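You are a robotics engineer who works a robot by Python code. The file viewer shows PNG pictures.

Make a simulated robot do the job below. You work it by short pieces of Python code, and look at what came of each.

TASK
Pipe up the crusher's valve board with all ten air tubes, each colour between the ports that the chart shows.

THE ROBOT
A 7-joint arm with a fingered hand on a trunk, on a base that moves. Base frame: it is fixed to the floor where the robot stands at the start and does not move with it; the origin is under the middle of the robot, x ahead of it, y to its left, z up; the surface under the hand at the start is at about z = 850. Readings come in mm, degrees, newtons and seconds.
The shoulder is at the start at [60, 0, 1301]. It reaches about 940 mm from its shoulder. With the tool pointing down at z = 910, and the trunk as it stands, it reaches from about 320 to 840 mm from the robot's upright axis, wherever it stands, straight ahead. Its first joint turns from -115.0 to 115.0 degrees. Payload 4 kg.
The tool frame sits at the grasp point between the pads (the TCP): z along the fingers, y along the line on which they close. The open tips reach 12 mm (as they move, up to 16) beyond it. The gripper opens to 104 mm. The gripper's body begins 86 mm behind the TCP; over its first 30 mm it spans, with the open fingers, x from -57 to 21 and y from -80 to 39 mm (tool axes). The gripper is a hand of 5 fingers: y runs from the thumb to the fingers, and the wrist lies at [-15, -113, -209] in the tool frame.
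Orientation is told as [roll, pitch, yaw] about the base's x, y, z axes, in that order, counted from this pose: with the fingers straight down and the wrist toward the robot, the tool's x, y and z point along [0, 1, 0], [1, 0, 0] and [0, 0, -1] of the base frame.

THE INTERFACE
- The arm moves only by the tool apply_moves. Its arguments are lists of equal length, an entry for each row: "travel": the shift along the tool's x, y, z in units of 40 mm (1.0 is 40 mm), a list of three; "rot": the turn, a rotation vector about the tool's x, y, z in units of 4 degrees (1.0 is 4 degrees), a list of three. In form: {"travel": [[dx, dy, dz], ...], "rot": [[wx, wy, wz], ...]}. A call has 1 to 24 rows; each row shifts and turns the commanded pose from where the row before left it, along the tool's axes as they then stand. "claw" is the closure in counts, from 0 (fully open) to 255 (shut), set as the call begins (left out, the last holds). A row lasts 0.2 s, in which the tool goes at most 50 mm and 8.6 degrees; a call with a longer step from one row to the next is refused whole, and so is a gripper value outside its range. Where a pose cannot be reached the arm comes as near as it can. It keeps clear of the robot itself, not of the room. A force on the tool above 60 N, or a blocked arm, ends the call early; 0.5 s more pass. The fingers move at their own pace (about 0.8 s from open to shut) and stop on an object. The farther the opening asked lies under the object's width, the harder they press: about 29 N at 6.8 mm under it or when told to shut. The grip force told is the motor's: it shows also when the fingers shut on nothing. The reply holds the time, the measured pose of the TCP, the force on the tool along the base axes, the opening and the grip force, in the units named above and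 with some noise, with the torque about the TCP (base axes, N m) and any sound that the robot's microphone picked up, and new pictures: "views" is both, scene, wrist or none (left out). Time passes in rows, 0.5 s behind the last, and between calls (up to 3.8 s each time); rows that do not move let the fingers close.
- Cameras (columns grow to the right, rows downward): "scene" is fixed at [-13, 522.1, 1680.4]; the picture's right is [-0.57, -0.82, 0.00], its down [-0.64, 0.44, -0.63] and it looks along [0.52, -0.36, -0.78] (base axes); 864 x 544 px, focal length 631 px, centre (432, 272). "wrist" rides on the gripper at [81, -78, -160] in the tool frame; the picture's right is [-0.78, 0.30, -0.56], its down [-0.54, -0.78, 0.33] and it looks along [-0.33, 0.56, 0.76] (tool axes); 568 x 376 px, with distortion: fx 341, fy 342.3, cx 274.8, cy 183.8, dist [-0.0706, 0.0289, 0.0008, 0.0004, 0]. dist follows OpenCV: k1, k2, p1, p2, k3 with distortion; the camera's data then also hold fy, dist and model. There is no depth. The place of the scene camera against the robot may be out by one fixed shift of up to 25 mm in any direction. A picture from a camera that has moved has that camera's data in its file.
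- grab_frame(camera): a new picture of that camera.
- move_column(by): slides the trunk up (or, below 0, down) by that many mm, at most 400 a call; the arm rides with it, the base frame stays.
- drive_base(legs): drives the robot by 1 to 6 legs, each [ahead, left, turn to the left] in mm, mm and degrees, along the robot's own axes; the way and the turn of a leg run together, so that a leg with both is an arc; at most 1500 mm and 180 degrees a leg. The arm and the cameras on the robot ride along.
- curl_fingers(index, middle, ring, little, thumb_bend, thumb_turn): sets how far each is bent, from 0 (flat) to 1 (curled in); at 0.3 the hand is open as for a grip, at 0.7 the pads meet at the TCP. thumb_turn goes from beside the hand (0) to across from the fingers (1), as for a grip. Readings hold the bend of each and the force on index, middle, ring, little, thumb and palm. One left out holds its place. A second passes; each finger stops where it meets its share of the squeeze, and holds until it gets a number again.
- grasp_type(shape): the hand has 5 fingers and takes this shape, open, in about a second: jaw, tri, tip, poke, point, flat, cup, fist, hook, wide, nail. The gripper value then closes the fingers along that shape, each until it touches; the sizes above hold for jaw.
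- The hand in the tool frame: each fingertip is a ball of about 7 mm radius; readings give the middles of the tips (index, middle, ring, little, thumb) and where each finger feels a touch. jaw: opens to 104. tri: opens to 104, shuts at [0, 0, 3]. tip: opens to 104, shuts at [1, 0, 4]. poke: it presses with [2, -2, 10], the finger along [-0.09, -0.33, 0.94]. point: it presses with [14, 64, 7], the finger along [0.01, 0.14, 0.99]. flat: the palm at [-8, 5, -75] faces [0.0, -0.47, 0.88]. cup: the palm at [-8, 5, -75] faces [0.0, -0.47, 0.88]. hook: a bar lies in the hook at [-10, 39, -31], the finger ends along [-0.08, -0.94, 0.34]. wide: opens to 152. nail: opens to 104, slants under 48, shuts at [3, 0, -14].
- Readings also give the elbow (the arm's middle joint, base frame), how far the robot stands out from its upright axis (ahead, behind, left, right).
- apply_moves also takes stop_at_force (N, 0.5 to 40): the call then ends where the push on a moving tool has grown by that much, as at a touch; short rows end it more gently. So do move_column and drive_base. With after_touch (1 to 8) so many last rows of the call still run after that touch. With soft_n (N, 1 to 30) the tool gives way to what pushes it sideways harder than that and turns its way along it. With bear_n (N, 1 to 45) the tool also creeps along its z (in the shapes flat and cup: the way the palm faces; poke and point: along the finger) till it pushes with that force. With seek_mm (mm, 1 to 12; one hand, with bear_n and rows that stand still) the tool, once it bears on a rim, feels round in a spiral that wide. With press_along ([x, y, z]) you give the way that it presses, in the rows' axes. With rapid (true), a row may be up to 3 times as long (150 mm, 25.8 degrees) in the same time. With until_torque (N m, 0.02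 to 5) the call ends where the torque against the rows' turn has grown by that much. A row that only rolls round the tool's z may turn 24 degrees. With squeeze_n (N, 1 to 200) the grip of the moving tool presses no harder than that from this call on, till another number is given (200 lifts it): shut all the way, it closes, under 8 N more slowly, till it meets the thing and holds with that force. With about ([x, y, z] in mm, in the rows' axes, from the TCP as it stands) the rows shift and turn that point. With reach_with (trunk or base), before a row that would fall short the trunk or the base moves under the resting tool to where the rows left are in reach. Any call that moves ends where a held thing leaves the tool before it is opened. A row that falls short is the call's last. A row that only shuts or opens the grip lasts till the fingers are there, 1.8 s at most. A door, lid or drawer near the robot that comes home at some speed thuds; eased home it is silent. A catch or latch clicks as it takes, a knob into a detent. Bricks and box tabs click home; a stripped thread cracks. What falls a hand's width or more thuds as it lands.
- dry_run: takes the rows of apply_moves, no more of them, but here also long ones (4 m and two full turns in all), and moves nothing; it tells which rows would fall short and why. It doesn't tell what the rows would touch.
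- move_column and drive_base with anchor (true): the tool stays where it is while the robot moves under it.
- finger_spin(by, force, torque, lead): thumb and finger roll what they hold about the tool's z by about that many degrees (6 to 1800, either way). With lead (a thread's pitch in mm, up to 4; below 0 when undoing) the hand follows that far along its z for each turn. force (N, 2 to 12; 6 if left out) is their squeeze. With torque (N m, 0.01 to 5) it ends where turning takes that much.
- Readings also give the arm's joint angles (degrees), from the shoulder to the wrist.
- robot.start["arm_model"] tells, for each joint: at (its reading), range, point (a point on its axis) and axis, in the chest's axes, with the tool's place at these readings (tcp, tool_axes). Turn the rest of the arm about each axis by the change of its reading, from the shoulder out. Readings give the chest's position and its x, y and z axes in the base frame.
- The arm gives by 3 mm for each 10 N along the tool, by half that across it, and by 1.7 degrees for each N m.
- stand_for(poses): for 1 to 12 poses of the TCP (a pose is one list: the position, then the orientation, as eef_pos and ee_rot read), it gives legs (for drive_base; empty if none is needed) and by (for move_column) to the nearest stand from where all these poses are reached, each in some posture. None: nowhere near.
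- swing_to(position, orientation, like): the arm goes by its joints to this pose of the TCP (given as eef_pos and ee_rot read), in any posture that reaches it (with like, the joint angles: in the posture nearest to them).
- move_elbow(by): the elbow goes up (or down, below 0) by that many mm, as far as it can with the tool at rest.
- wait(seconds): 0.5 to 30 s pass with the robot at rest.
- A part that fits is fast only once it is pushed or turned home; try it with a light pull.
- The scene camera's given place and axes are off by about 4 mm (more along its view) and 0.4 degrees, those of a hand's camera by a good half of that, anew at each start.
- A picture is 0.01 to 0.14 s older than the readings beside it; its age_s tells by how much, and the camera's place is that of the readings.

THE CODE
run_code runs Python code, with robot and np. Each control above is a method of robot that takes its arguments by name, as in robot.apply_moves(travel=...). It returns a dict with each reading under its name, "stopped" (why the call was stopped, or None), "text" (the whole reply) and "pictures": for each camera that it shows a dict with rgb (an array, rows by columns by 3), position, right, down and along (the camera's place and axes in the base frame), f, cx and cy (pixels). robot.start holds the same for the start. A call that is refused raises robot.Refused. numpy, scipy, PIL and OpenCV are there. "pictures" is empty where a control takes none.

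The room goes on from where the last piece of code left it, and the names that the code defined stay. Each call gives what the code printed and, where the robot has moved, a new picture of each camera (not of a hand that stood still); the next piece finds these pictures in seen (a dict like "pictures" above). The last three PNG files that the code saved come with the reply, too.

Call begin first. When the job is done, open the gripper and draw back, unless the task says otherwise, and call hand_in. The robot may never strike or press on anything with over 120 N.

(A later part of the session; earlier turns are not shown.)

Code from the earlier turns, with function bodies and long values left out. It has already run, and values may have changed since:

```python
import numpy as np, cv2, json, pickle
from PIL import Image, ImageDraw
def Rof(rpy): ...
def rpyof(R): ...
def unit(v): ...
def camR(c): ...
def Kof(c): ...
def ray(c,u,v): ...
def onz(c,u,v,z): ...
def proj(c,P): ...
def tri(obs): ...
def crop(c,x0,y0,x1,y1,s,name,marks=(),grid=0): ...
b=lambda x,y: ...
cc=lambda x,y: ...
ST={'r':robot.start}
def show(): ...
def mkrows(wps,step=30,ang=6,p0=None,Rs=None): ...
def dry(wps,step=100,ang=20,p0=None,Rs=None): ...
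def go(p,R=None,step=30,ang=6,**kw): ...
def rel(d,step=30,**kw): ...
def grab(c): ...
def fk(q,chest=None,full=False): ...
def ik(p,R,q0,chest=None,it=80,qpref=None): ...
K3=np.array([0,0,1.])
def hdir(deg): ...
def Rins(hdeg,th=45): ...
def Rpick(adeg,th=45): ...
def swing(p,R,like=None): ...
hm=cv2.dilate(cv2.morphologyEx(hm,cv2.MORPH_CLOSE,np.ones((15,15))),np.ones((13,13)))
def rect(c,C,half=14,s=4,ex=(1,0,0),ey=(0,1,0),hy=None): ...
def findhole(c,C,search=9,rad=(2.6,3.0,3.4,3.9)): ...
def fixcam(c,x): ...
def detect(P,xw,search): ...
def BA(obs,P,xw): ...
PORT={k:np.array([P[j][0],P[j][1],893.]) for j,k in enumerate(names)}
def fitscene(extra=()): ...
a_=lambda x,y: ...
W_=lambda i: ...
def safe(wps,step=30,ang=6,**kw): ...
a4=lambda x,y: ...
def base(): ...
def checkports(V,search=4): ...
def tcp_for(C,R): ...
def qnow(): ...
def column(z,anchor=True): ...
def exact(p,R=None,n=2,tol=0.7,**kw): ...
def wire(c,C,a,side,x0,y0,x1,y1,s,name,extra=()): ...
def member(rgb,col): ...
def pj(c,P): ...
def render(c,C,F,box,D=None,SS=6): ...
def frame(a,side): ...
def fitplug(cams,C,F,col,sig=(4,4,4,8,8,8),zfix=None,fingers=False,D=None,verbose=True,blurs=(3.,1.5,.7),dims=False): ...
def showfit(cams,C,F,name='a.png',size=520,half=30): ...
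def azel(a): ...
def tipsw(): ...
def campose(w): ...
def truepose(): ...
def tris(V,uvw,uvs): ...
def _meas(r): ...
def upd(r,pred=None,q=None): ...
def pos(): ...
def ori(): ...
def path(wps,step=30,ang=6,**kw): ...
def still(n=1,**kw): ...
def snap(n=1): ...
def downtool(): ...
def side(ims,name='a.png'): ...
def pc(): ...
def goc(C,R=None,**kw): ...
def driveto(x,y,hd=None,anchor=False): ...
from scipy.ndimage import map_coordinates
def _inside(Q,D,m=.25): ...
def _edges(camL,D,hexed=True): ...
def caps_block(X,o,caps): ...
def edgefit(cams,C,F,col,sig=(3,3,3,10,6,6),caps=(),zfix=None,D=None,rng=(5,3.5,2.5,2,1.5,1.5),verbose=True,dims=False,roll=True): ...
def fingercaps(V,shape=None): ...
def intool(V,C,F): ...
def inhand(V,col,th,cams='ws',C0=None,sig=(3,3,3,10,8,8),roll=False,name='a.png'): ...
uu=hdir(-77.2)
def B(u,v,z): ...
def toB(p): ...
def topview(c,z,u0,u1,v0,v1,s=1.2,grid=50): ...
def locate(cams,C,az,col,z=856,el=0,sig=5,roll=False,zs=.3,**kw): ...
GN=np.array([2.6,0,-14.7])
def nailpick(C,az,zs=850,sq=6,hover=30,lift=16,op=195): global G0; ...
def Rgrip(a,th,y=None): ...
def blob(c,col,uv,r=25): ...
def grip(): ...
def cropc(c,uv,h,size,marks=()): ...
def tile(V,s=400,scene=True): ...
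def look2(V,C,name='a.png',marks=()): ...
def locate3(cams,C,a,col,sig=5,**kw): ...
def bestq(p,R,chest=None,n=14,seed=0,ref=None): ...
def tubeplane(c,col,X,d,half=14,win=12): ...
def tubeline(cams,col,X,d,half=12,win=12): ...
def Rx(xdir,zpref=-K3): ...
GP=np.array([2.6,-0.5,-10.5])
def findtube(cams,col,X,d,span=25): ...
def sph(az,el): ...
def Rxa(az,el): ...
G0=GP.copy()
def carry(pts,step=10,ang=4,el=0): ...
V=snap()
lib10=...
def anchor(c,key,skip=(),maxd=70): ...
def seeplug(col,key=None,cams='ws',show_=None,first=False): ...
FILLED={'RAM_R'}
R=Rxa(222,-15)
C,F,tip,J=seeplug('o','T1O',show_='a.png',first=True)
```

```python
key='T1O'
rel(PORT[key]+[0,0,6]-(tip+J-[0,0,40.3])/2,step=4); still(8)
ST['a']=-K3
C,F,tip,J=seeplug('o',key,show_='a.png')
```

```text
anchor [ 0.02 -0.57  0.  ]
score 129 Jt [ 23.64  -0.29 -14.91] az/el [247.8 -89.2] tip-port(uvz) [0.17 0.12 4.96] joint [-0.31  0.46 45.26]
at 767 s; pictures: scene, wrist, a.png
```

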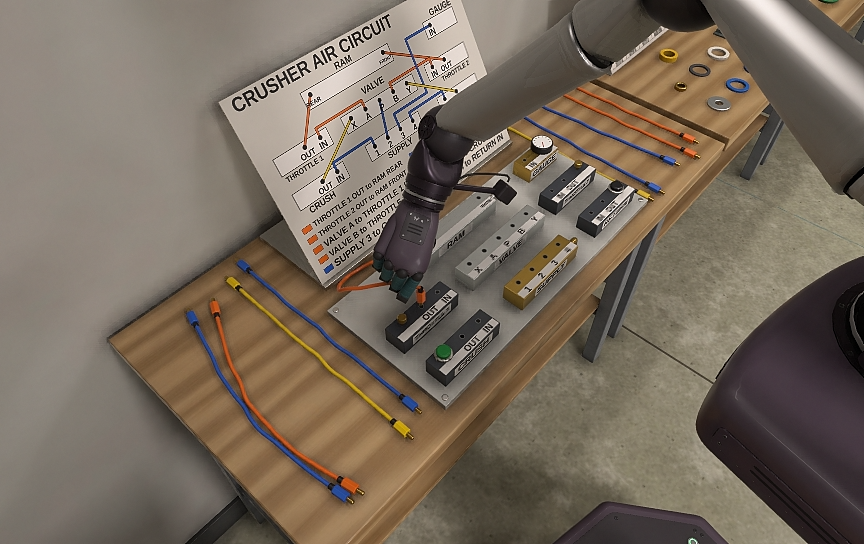

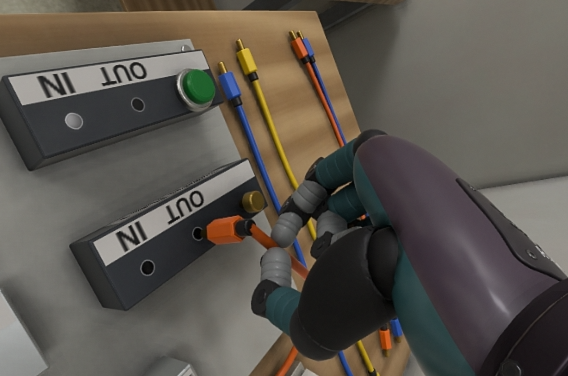

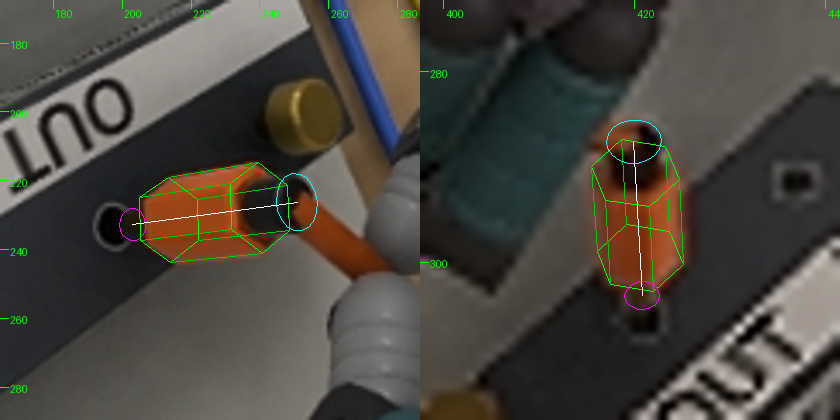

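```python
T_=[]
for i in range(4):
    r=rel([0,0,-4.5],step=1.5); r=still(3); f=r['mean force']; print('F',f)
    C,F,tip,J=seeplug('o',None); print('   ',toB(tip)-toB(PORT[key])); V=ST['V']
    T_.append(cropc(V['w'],(235,235),50,400,marks=[proj(V['w'],PORT[key])]))
side(T_)
```

```text
F [-0.39, 0.02, -0.18]
score 127 Jt [ 23.49  -0.22 -14.91] az/el [261.  -87.2] tip [-187.94   -0.2   893.92]
    [ 1.72 -0.3   0.92]
F [-0.03, 0.25, 0.21]
score 120 Jt [ 22.61   0.25 -16.16] az/el [253.  -85.5] tip [-187.57   -0.88  891.27]
    [ 2.09 -0.98 -1.73]
F [-0.12, 0.45, 0.86]
score 124 Jt [ 21.93   0.01 -19.7 ] az/el [244.1 -88.2] tip [-188.77   -0.16  890.31]
    [ 0.89 -0.26 -2.69]
F [-0.43, 0.2, 1.45]
score 123 Jt [ 20.52  -0.3  -23.35] az/el [220.1 -87.8] tip [-189.06   -0.21  890.06]
    [ 0.6  -0.31 -2.94]
at 775 s; pictures: scene, wrist, a.png
```

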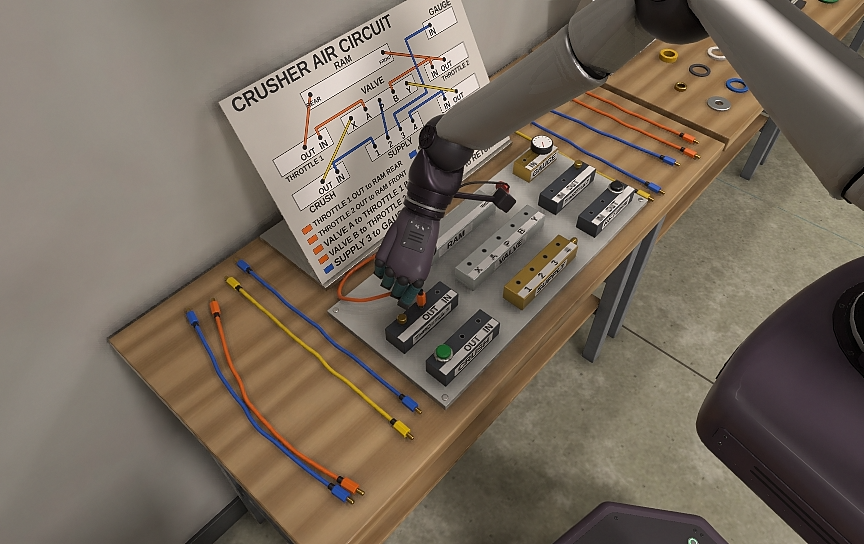

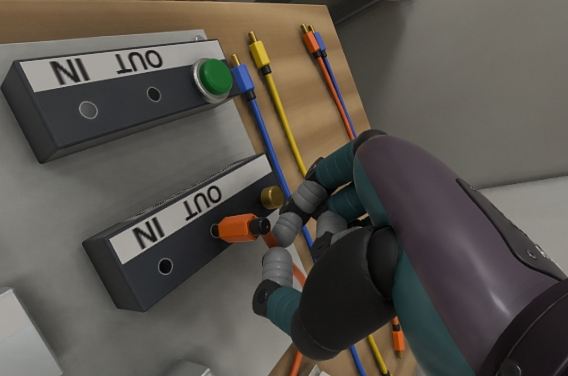

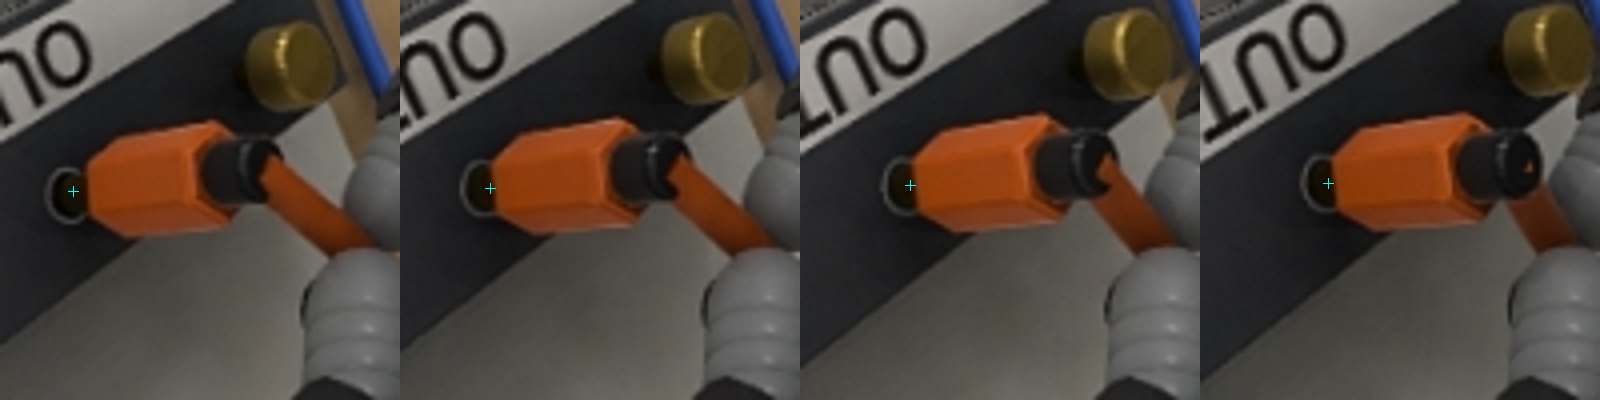

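```python
T_=[]
for i in range(4):
    lat=PORT[key]-J; lat[2]=0
    r=rel(np.array([0,0,-3.0])+np.clip(lat,-2,2)*0.9+hdir(222)*0.8,step=1.5); r=still(3); f=r['mean force']; print('F',f,'pinch',toB(pc())-toB(PORT[key]),r['finger forces'])
    C,F,tip,J=seeplug('o',None); print('   tip',toB(tip)-toB(PORT[key]),'joint',toB(J)-toB(PORT[key])); V=ST['V']
    T_.append(cropc(V['w'],(245,235),50,400,marks=[proj(V['w'],PORT[key])]))
side(T_)
```

```text
F [-0.32, 0.27, 2.1] pinch [-9.4  17.47 26.79] [0.0, 0.1, 0.1, 0.0, 0.1, 0.0]
score 123 Jt [ 19.09   0.2  -24.82] az/el [278.4 -87.7] tip [-188.53   -0.05  889.08]
   tip [ 1.14 -0.15 -3.92] joint [-0.46 -0.03 36.35]
F [-0.23, 0.58, 2.83] pinch [-8.98 16.82 24.01] [0.0, 0.1, 0.0, 0.0, 0.0, 0.0]
score 119 Jt [ 17.66  -0.6  -27.58] az/el [235.7 -88.1] tip [-189.14   -0.2   890.01]
   tip [ 0.52 -0.3  -2.99] joint [-0.37  0.67 37.28]
F [0.0, 0.17, 3.75] pinch [-8.06 15.51 21.47] [0.1, 0.0, 0.1, 0.0, 0.1, 0.0]
score 114 Jt [ 15.81  -0.15 -27.45] az/el [225.4 -87.1] tip [-188.13   -1.18  888.68]
   tip [ 1.53 -1.28 -4.32] joint [ 0.42  0.46 35.93]
F [0.11, 0.37, 4.05] pinch [-8.05 14.67 18.49] [0.0, 0.0, 0.1, 0.1, 0.0, 0.0]
score 90 Jt [ 17.17  -2.82 -28.55] az/el [ 88.4 -80.9] tip [-192.66    1.96  885.16]
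   tip [-2.99  1.86 -7.84] joint [ 3.16  0.29 31.95]
at 784 s; pictures: scene, wrist, a.png
```

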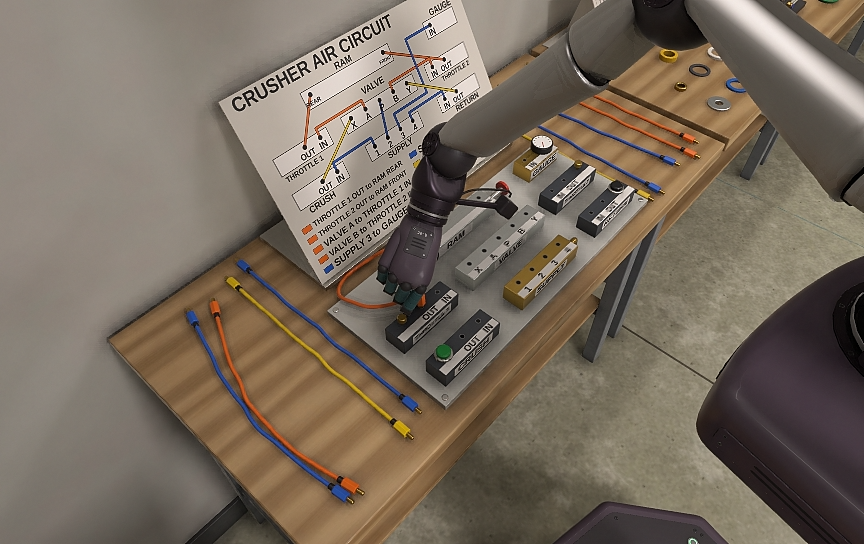

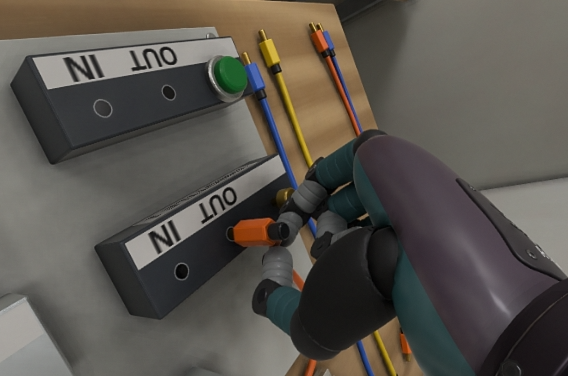

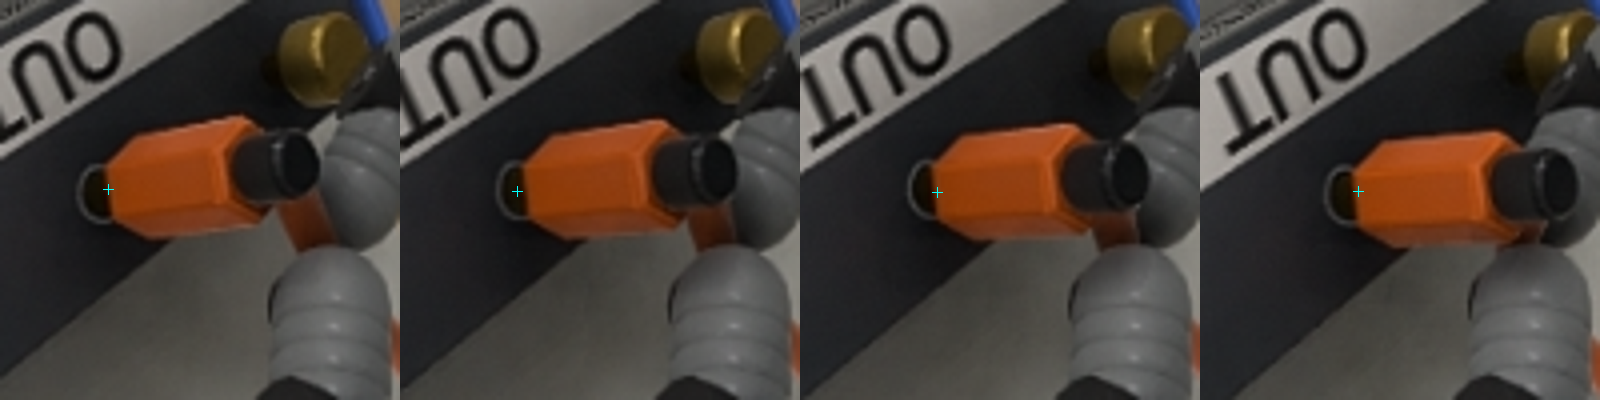

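```python
rel(np.array([0,0,14.])-hdir(222)*4,step=3); r=still(3); print(r['mean force'])
still(5,claw=205,squeeze_n=200); rel([0,0,30],step=8); still(3)
V=snap(); V['w'],o=anchor(V['w'],'T1I',skip=('T1O',)); print(o)
C,F=edgefit([V['w'],V['s']],PORT[key]+[0,0,17.5],frame(-K3,ST['F'][:,1]),'o',sig=(1.5,1.5,1.5,15,5,5)); print(C-PORT[key],azel(F[:,0]))
showfit([V['w'],V['s']],C,F,size=420)
```

```text
[0.09, 0.13, -0.18]
[0.72 0.33 0.  ]
edgefit score 18 sd [ 0.73  0.48  0.38 14.87  1.32  1.71] 
[-1.13  0.38 17.3 ] [345. -86.]
at 791 s; pictures: scene, wrist, a.png
```

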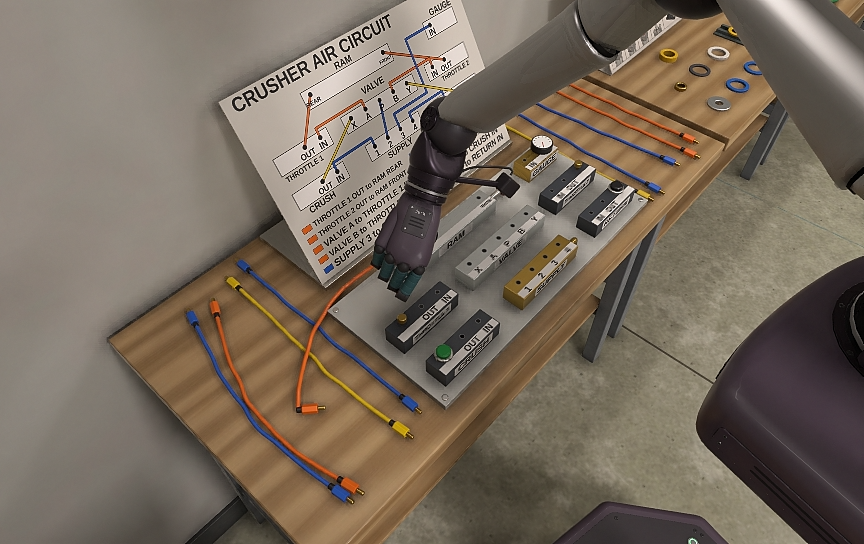

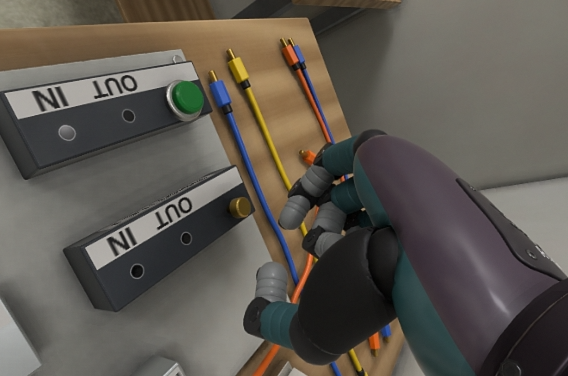

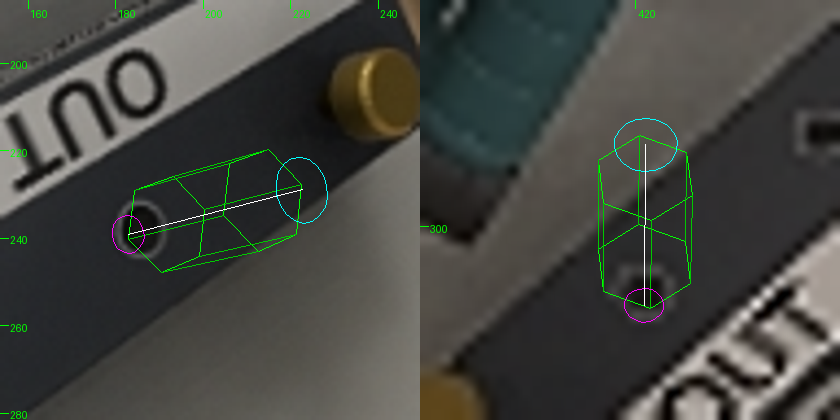

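```python
lib11 = r'''
def plugscan(c,col,guess,z=856,rad=35):
    s=3; half=rad+30; im=rect(c,np.array([guess[0],guess[1],z]),half,s); m=member(im,col); dk=np.clip((55-im.max(2).astype(np.float32))/25,0,1)*(im.max(2)>0)
    yy,xx=np.mgrid[-24*s:24*s+1,-24*s:24*s+1]/s; best=None
    g=np.arange(-half*s,half*s+1)/s; X,Y=np.meshgrid(g,g); ok=np.hypot(X,Y)<rad
    for az in range(0,360,10):
        a=hdir(az); p=xx*a[0]+yy*a[1]; q=np.abs(-xx*a[1]+yy*a[0])
        body=((np.abs(p)<9)&(q<5.5)).astype(np.float32); ring=((np.abs(p)<9)&(q>8.5)&(q<11)).astype(np.float32); colr=((p<-12)&(p>-18)&(q<3.5)).astype(np.float32); pin=((p>13)&(p<22)&(q>3.5)&(q<6)).astype(np.float32)
        S_=cv2.filter2D(m,-1,body/body.sum()-.4*ring/ring.sum()-.4*pin/pin.sum()-.2*colr/colr.sum())+.35*cv2.filter2D(dk,-1,colr/colr.sum())
        S_[~ok]=-9; i,j=np.unravel_index(S_.argmax(),S_.shape)
        if best is None or S_[i,j]>best[0]: best=(S_[i,j],np.array([guess[0]+g[j],guess[1]+g[i],z]),az)
    return best[1],best[2]
def tubefrom(c,col,J,a,z=854,rs=(14,20,28)):
    m=cv2.GaussianBlur(member(c['rgb'],col),(0,0),2); out=[]; prev=None
    for r in rs[::-1]:
        az=np.arange(0,360,1.); P=np.c_[J[0]+r*np.cos(np.radians(az)),J[1]+r*np.sin(np.radians(az)),np.full(360,z)]; uv=pj(c,P)
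        v=map_coordinates(m,[uv[:,1],uv[:,0]],order=1); da=np.abs((az-azel(a)[0]+180)%360-180); v[da<np.degrees(np.arctan2(9.5,r))]=0
        if prev is not None: v[np.abs((az-prev+180)%360-180)>25]=0
        i=v.argmax(); dd=(az-az[i]+180)%360-180; w=v*(np.abs(dd)<np.degrees(5/r))*(v>.5*v[i]); prev=az[i]+(w*dd).sum()/w.sum()
        out.append(np.array([J[0],J[1],z])+r*hdir(prev))
    return out[::-1]
def survey(col,guess,head,z=856,h=48,name='a.png',rad=35,move=True):
    """hover near a lying plug; head = heading of tool x"""
    global G0
    G0=GN.copy(); R=Rxa(head,0); g=np.array([guess[0],guess[1],z])
    if move: goc(g-hdir(head)*30+R[:,1]*-8+[0,0,h],R,claw=205,squeeze_n=200)
    V=snap(); C,az=plugscan(V['w'],col,g,z,rad)
    C,F=edgefit([V['w']],C,frame(hdir(az),hdir(az-90)),col,zfix=(z,.15),sig=(2,2,2,12,1.5,6),rng=(4,3,2,1.5),verbose=False)
    J=C-F[:,0]*18.5; tp=tubefrom(V['w'],col,J,F[:,0],z-1.5)
    hd=azel(tp[0]-tp[2])[0]; print('score %.0f plug'%ST['score'],toB(C),'az',azel(F[:,0]),'joint',toB(J),'tube heading %.0f'%hd,'fold %.0f'%((azel(F[:,0])[0]-hd+180)%360-180))
    b_=toB(J); I=topview(V['w'],z,b_[0]-55,b_[0]+55,b_[1]-55,b_[1]+55,4,20); D=ImageDraw.Draw(I)
    for P in [J,C,C+F[:,0]*21.8]+tp:
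        q=toB(onz(V['w'],*proj(V['w'],P),z)); x=(q[0]-b_[0]+55)*4;y=(b_[1]+55-q[1])*4; D.line([x-4,y,x+4,y],fill=(0,255,255));D.line([x,y-4,x,y+4],fill=(0,255,255))
    if name: I.save(name)
    return dict(C=C,F=F,J=J,tp=tp,hd=hd,V=V)
'''
open('lib11.py','w').write(lib11); exec(lib11)
g=onz(V['s'],309,409,856); print(toB(g))
goc(pc()+[0,0,30]); carry([(-330,10,980,170)],step=25,ang=6)
Sv=survey('o',g,145); show()
```

```text
[-409.13   14.05  856.  ]
score 93 plug [-408.     13.04  856.01] az [240.    0.5] joint [-421.56   25.62  855.85] tube heading 154 fold 86
t 796.3 p [455.9, 387.9, 888.6] rpy [0.1, 0.0, 55.2] F [0.2, 0.4, 0.1] T [-0.04, 0.02, 0.01] w 21.1 gf 0.1 ff [0.1, 0.0, 0.1, 0.1, 0.0, 0.0] q [-12.4, 81.0, 31.4, 77.4, 44.9, -8.3, -90.7]
at 796 s; pictures: scene, wrist, a.png
```

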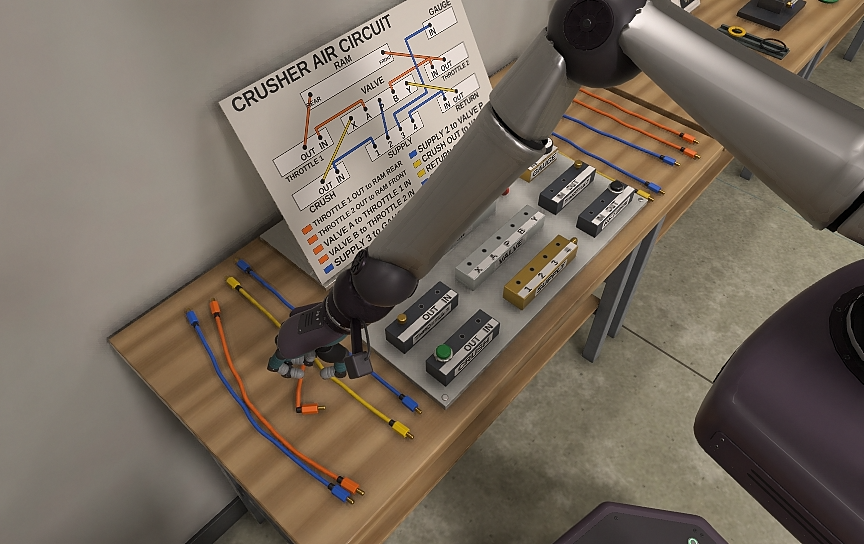

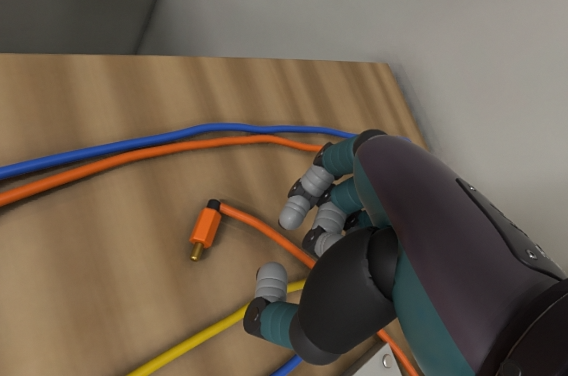

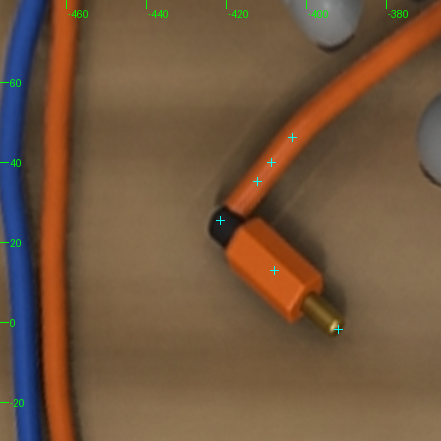

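```python
def picktube(Sv,dist=14.5,sq=7,zs=850,op=208,lift=60):
    global G0
    tp=Sv['tp']; d=unit(tp[2]-tp[0]); X=tp[0]+d*(dist-14)
    r=nailpick(X,Sv['hd']+180,zs=zs,op=op,sq=sq,lift=10,hover=18)
    G0=GP.copy(); rel([0,0,lift],step=8)
    ST['Jt']=np.array([dist+2.6,0,-11.]); ST['a']=-K3; ST.pop('F',None)
picktube(Sv)
carry([(-380,-10,968,175),(-300,-20,972,200),(-215,18,972,235),(-200,10,958,235,-18)]); still(10)
C,F,tip,J=seeplug('o','T1O',show_='a.png',first=True); show()
```

```text
STOPPED: stopped in row 7: the force on the tool changed by as much as was asked; the commanded pose now lies on the ro
w 19.6 gf 0.1 ff [2.1, 0.1] tips [  2.7  16.7 -14.4] [  2.1 -17.9 -15.2] z [859.2 860. ] F [-1.9, 0.7, 1.7] touch [[6.0, 12.9, -6.1]]
w 2.5 gf 7.0 ff [2.6, 0.1] tips [  4.3   6.3 -14.1] [  1.5 -10.1 -14.4] z [858.8 859.1] F [-0.3, 1.3, 2.6] touch [[7.6, 9.5, -7.3]]
w 2.4 gf 6.8 ff [0.0, 0.0] tips [  4.3   6.3 -14.1] [  1.5 -10.1 -14.4] z [866.8 867.1] F [0.7, 0.6, -0.6] touch None
anchor [ 0.66 -1.26  0.  ]
score 86 Jt [ 14.11  -1.64 -12.94] az/el [258.7 -84.5] tip-port(uvz) [ 1.86  0.26 23.1 ] joint [-1.69  1.85 63.21]
t 817.6 p [477.9, 213.7, 948.6] rpy [-17.7, 0.0, 144.7] F [-0.7, -0.3, -0.6] T [0.0, -0.02, 0.01] w 2.3 gf 6.8 ff [0.1, 0.0, 0.0, 0.0, 0.1, 0.0] q [5.9, 77.5, 28.0, 66.4, 9.8, 58.1, -151.3]
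at 818 s; pictures: scene, wrist, a.png
```

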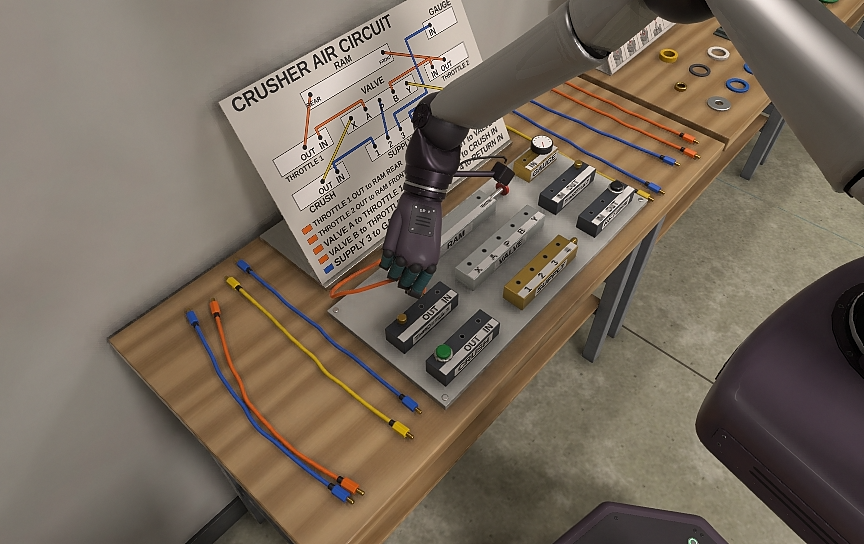

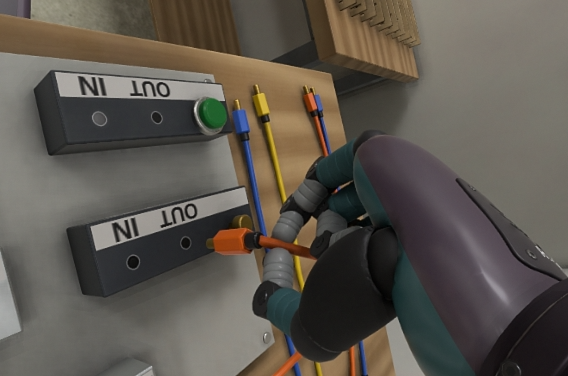

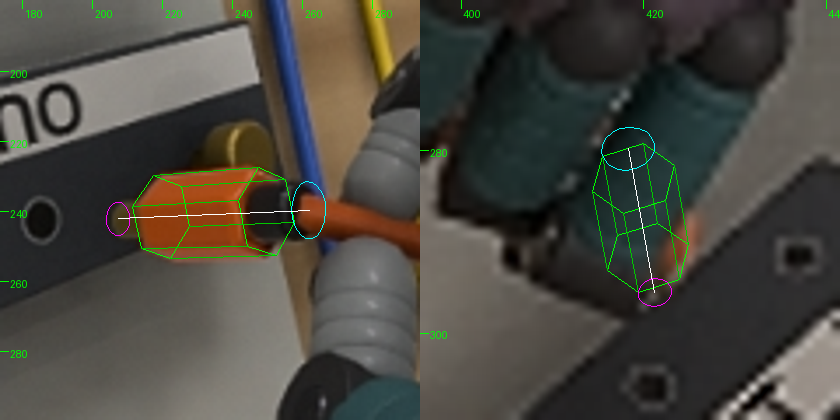

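```python
carry([(-215,18,972,225),(-300,-20,972,195),(-385,-5,960,165),(-415,20,905,150)])
carry([(-412,24,893,150),(-400,38,866,150)],step=6)
still(5,claw=205,squeeze_n=200); rel([0,0,35],step=12); V=snap()
```

```text
at 831 s; pictures: scene, wrist
```

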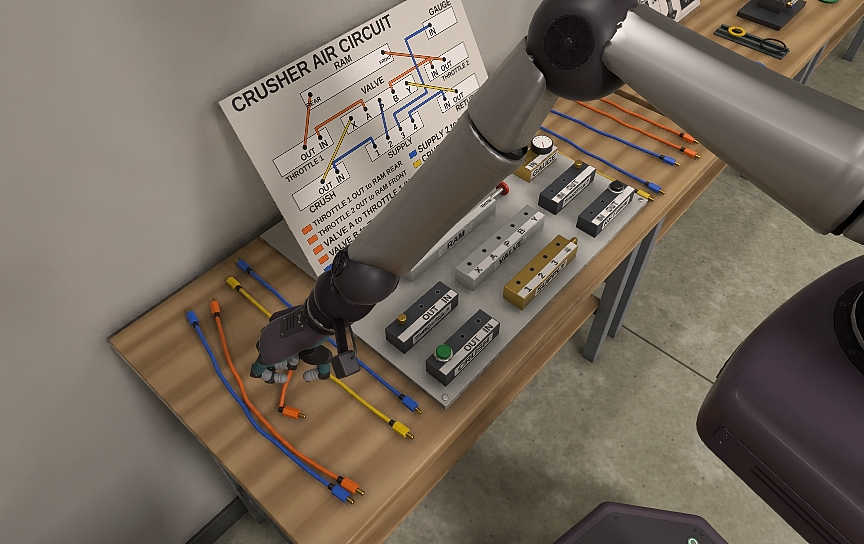

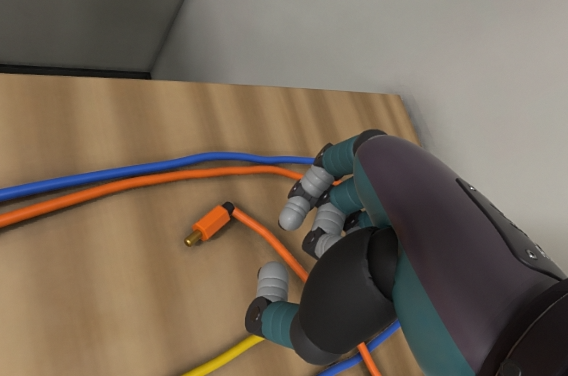

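```python
Sv=survey('o',onz(V['w'],212,222,856),158,move=False)
def second(Sv,col,dist=15,dy=65,dz=5):
    R=Rxa(Sv['hd'],0); X=Sv['tp'][0]; d=unit(Sv['tp'][0]-Sv['tp'][2])
    goc(X-d*10+R[:,1]*dy+[0,0,48+dz],R); V2=snap()
    X2,d2=tubeline([Sv['V']['w'],V2['w']],col,X-d*5,d,half=7,win=9)
    J=Sv['J']; X2=X2+d2*(((J-X2)@d2)-dist); print('pinch at',toB(X2))
    return X2,d2,V2
X,d,V2=second(Sv,'o')
side([cropc(c,proj(c,X),60,400,marks=[proj(c,X+d*s) for s in (-10,0,10)]) for c in (Sv['V']['w'],V2['w'])],'b.png')
```

```text
<string>:19: RuntimeWarning: invalid value encountered in scalar divide
score 94 plug [-429.22   27.22  856.  ] az [217.4  -0.8] joint [-436.93   44.04  856.25] tube heading nan fold nan
numpy/linalg/_linalg.py:2431: RuntimeWarning: invalid value encountered in det
  r = _umath_linalg.det(a, signature=signature)
Traceback (most recent call last):
  File "code104", line 9, in <module>
    X,d,V2=second(Sv,'o')
           ~~~~~~^^^^^^^^
  File "code104", line 5, in second
    goc(X-d*10+R[:,1]*dy+[0,0,48+dz],R); V2=snap()
    ~~~^^^^^^^^^^^^^^^^^^^^^^^^^^^^^^^^
  File "code29", line 5, in goc
    return safe([(tcp_for(C,R),R)],**kw)
  File "code11", line 7, in safe
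    T,W=mkrows(wps,step,ang)
        ~~~~~~^^^^^^^^^^^^^^
numpy.linalg.LinAlgError: SVD did not converge
at 832 s; pictures: scene, wrist, a.png
```

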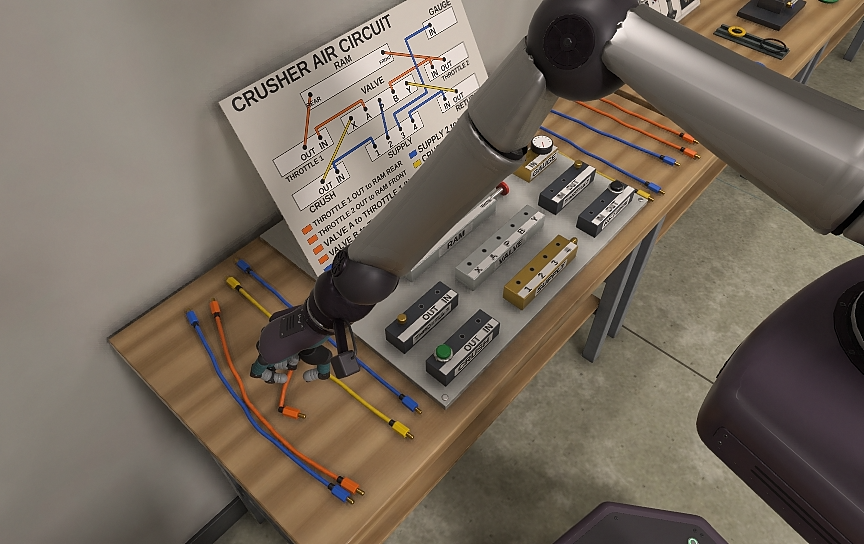

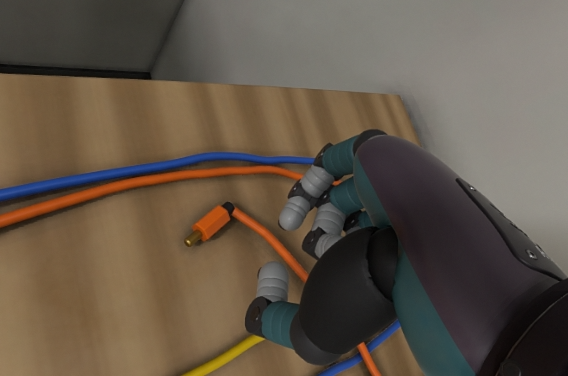

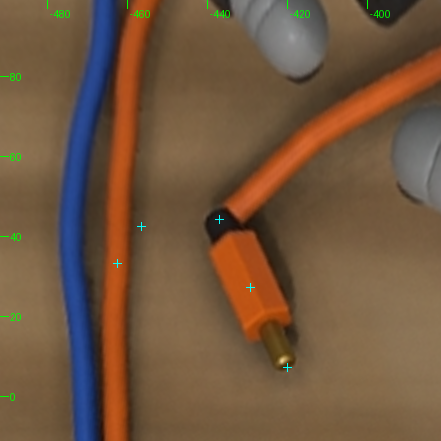

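```python
lib12 = r'''
def tubefrom(c,col,J,a,z=854,rs=(14,20,28)):
    m=cv2.GaussianBlur(member(c['rgb'],col),(0,0),1.5); out=[]; az=np.arange(0,360,1.); da=np.abs((az-azel(a)[0]+180)%360-180)
    def ringv(r):
        P=np.c_[J[0]+r*np.cos(np.radians(az)),J[1]+r*np.sin(np.radians(az)),np.full(360,z)]; uv=pj(c,P)
        return map_coordinates(m,[uv[:,1],uv[:,0]],order=1)*(da>np.degrees(np.arctan2(8,max(r,20))))
    tot=sum(ringv(r) for r in (7,10,13,16,20,24,28,33)); a0=az[tot.argmax()]
    for r in rs:
        dd=(az-a0+180)%360-180; v=ringv(r)*(np.abs(dd)<np.degrees(7/r)); w=v*(v>.5*v.max())
        out.append(np.array([J[0],J[1],z])+r*hdir(a0+((w*dd).sum()/w.sum() if w.sum()>0 else 0)))
    return out
def second(Sv,col,dist=15,dy=65,dz=5):
    R=Rxa(Sv['hd'],0); X=Sv['tp'][0]; d=unit(Sv['tp'][0]-Sv['tp'][2])
    goc(X-d*18+R[:,1]*dy+[0,0,48+dz],R); V2=snap()
    X2,d2=tubeline([Sv['V']['w'],V2['w']],col,X-d*5,d,half=7,win=9)
    J=Sv['J']; X2=X2+d2*(((J-X2)@d2)-dist); print('pinch at',toB(X2))
    return X2,d2,V2
def airpick(X,d,sq=7,zs=850,op=208,depth=4.5,lift=60,dist=15,hover=20):
    global G0
    G0=GN.copy(); R=Rxa(azel(d)[0],np.clip(azel(d)[1],-15,15)); zc=max(X[2]+depth,zs+8.3); C=np.array([X[0],X[1],zc])
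    goc(C+[0,0,hover],R,claw=op,squeeze_n=200); still(2); go(tcp_for(C+[0,0,4],R),R,step=8)
    go(tcp_for(C,R),R,step=1.5,stop_at_force=2.5); print('at',toB(pc()))
    still(9,claw=255,squeeze_n=sq); grip()
    G0=GP.copy(); rel([0,0,10],step=5); r=rel([0,0,lift-10],step=10); grip()
    ST['Jt']=np.array([dist+2.6,0,-11.]); ST['a']=-K3; ST.pop('F',None)
'''
open('lib12.py','w').write(lib12); exec(lib12)
Sv=survey('o',onz(V['w'],212,222,856),158,move=False,name=None)
X,d,V2=second(Sv,'o')
side([cropc(c,proj(c,X),60,400,marks=[proj(c,X+d*s) for s in (-10,0,10)]) for c in (Sv['V']['w'],V2['w'])],'b.png')
```

```text
score 94 plug [-429.2    27.14  856.  ] az [217.3  -0.7] joint [-436.88   43.97  856.22] tube heading 148 fold 70
tube at [-422.76   56.14  856.16] az/el [142.  -10.2] n [9, 9] res [-0. -0.] sv [1.38 0.3 ]
pinch at [-425.3    54.07  855.57]
at 834 s; pictures: scene, wrist, b.png
```

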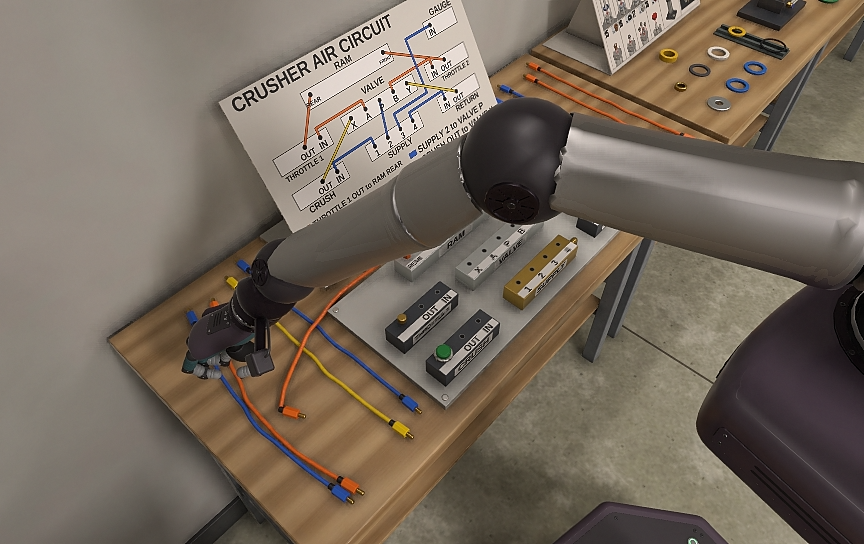

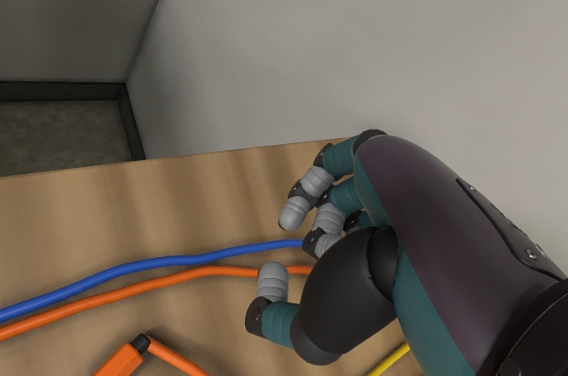

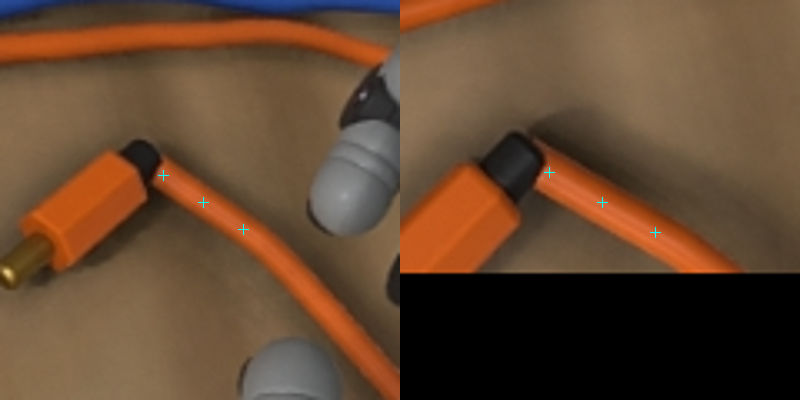

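```python
airpick(X,d); V=snap(); Image.fromarray(np.array(tile(V,scene=False))).save('b.png')
carry([(-380,-10,968,175),(-300,-20,972,195),(-205,18,972,205),(-195,13,958,205,-18)]); still(10)
C,F,tip,J=seeplug('o','T1O',show_='a.png',first=True); show()
```

```text
at [-425.27   53.97  859.55]
w 0.0 gf 6.9 ff [0.1, 0.0] tips [  3.4   3.9 -13.1] [  3.3 -12.7 -14.4] z [857.8 859.1] F [0.5, 0.6, 0.6] touch None
w 0.0 gf 7.0 ff [0.1, 0.0] tips [  3.4   3.9 -13.1] [  3.3 -12.7 -14.4] z [918.1 919.4] F [0.5, -1.1, -0.5] touch None
anchor [-0.63 -0.58  0.  ]
score 121 Jt [ 16.88  -5.57 -15.71] az/el [220.5 -87. ] tip-port(uvz) [ 6.31 -0.79 24.48] joint [ 5.33  1.06 64.73]
t 854.8 p [487.0, 205.8, 948.3] rpy [-18.2, -0.7, 115.5] F [-0.2, -0.4, -0.8] T [-0.03, -0.02, 0.04] w 0.0 gf 7.1 ff [0.0, 0.2, 0.1, 0.1, 0.0, 0.1] q [16.8, 77.6, 37.5, 79.8, 7.9, 32.5, -133.2]
at 855 s; pictures: scene, wrist, b.png, a.png
```

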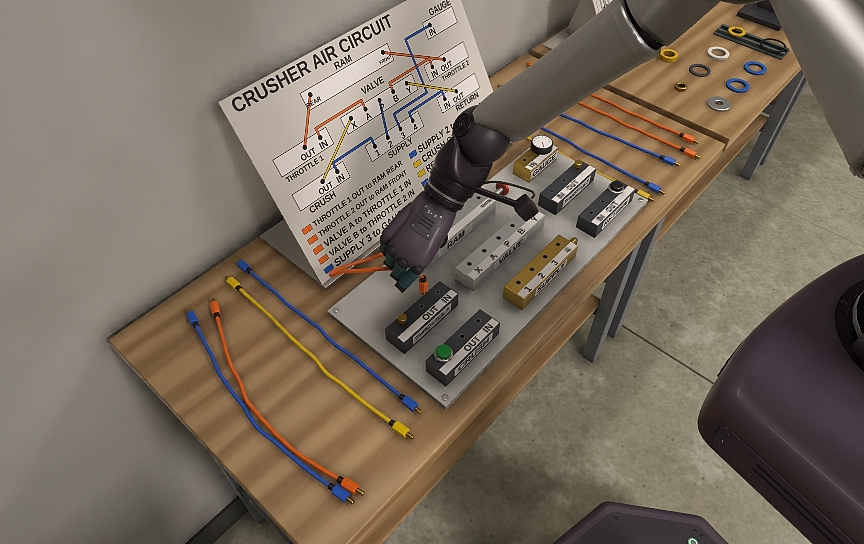

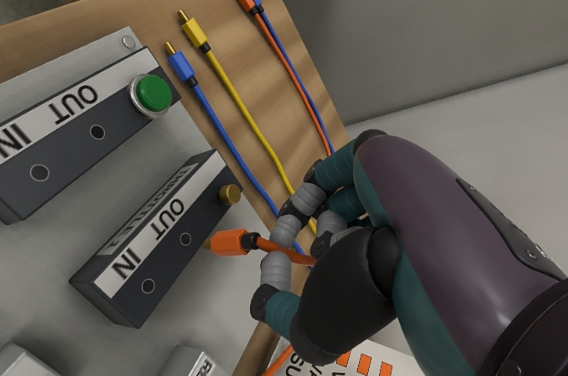

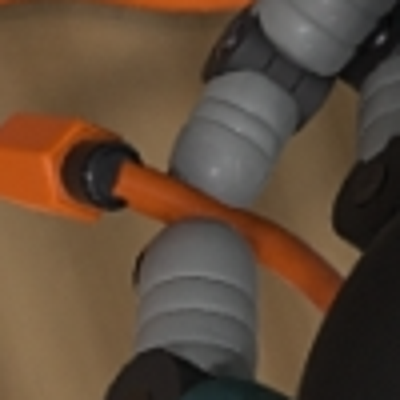

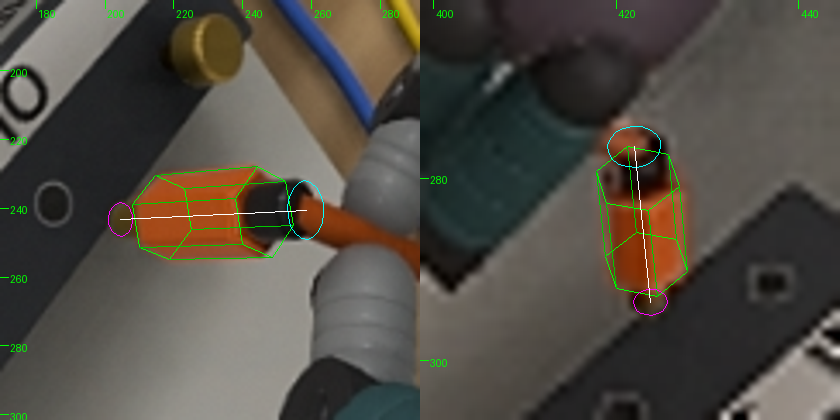

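```python
def align(col,key,h=5,cams='ws',n=3,show_=None,tol=0.6):
    C,F=ST['C'],ST['F']
    for i in range(n):
        tip=C+F[:,0]*21.8; J=C-F[:,0]*18.5; aim=tip*.6+(J-[0,0,40.3])*.4; e=PORT[key]+[0,0,h]-aim
        if i>0 and np.linalg.norm(e[:2])<tol: rel([e[0],e[1],0],step=1); break
        rel(e,step=4); still(8); ST['a']=-K3
        C,F,tip,J=seeplug(col,key,cams,show_=show_); ST['C']=C
    return C,F,tip,J
ST['C']=C; key='T1O'
C,F,tip,J=align('o',key)
still(3,claw=255,squeeze_n=10); grip()
T_=[]; dz=-(tip[2]-893)-3
for i in range(7):
    lat=PORT[key]-J; lat[2]=0; lat=np.clip(lat,-1.5,1.5)*(0.7 if i>1 else 0)
    r=rel(np.array([0,0,dz if i==0 else -3.0])+lat,step=1.5); r=still(3); f=r['mean force']; print('F',f,'pinch',toB(pc())-toB(PORT[key]),r['finger forces'][0],r['finger forces'][4],r['gripper_width'])
    C,F,tip,J=seeplug('o',None); print('   tip',toB(tip)-toB(PORT[key]),'joint',toB(J)-toB(PORT[key])); V=ST['V']
    if i%2==0: T_.append(cropc(V['w'],(255,240),50,400,marks=[proj(V['w'],PORT[key])]))
side(T_)
```

```text
anchor [0.17 0.01 0.  ]
score 124 Jt [ 18.17  -5.8  -15.96] az/el [219.2 -87.5] tip-port(uvz) [ 0.5  -1.63  4.73] joint [-0.28 -0.05 45.  ]
anchor [-0.2  -0.42  0.  ]
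score 122 Jt [ 17.86  -5.82 -16.26] az/el [219.6 -87.3] tip-port(uvz) [ 0.44 -0.78  5.03] joint [-0.41  0.9  45.29]
w 0.0 gf 10.4 ff [0.0, 0.0] tips [  3.4   3.9 -13.1] [  2.9 -12.4 -14.8] z [939.7 941.3] F [-0.2, 0.4, 0.0] touch None
F [-0.18, 0.27, 0.89] pinch [-9.08 15.71 36.54] 0.1 0.0 0.0
score 134 Jt [ 17.53  -5.31 -16.58] az/el [221.4 -84.7] tip [-188.73   -2.06  890.46]
   tip [ 0.94 -2.17 -2.54] joint [-0.84  1.08 37.59]
F [-0.17, 0.2, 1.97] pinch [-9.08 15.85 33.81] 0.0 0.0 0.0
score 135 Jt [ 17.88  -5.68 -18.64] az/el [242.5 -87.2] tip [-188.44   -0.82  889.5 ]
   tip [ 1.23 -0.93 -3.5 ] joint [-0.27  0.35 36.75]
F [-0.24, 0.26, 2.18] pinch [-9.09 15.67 30.86] 0.1 0.0 0.0
score 138 Jt [ 17.33  -5.82 -21.17] az/el [236.8 -88.4] tip [-188.96   -0.76  889.16]
   tip [ 0.71 -0.86 -3.84] joint [-0.09 -0.04 36.44]
F [0.14, -0.03, 3.32] pinch [-9.24 15.61 27.81] 0.0 0.0 0.0
score 135 Jt [ 16.61  -5.91 -24.63] az/el [265.6 -88.4] tip [-189.27   -0.93  889.4 ]
   tip [ 0.39 -1.04 -3.6 ] joint [-0.68 -0.7  36.68]
F [0.06, 0.01, 2.96] pinch [-8.78 16.02 25.03] 0.1 0.0 0.0
score 136 Jt [ 15.49  -5.56 -26.29] az/el [241.1 -87.9] tip [-188.59   -0.49  888.78]
   tip [ 1.07 -0.59 -4.22] joint [-0.06  0.41 36.06]
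F [-0.05, 0.43, 2.9] pinch [-8.87 15.57 22.02] 0.0 0.0 0.0
score 128 Jt [ 14.11  -5.24 -28.82] az/el [244.7 -86.5] tip [-188.82   -1.56  888.47]
   tip [ 0.84 -1.66 -4.53] joint [-1.1  -0.14 35.7 ]
F [-0.08, 0.59, 3.79] pinch [-8.09 15.82 19.26] 0.0 0.0 0.0
score 126 Jt [ 12.53  -5.23 -30.79] az/el [211.  -85.6] tip [-188.41   -0.71  888.83]
   tip [ 1.26 -0.81 -4.17] joint [ 0.3   2.1  36.01]
at 877 s; pictures: scene, wrist, a.png
```

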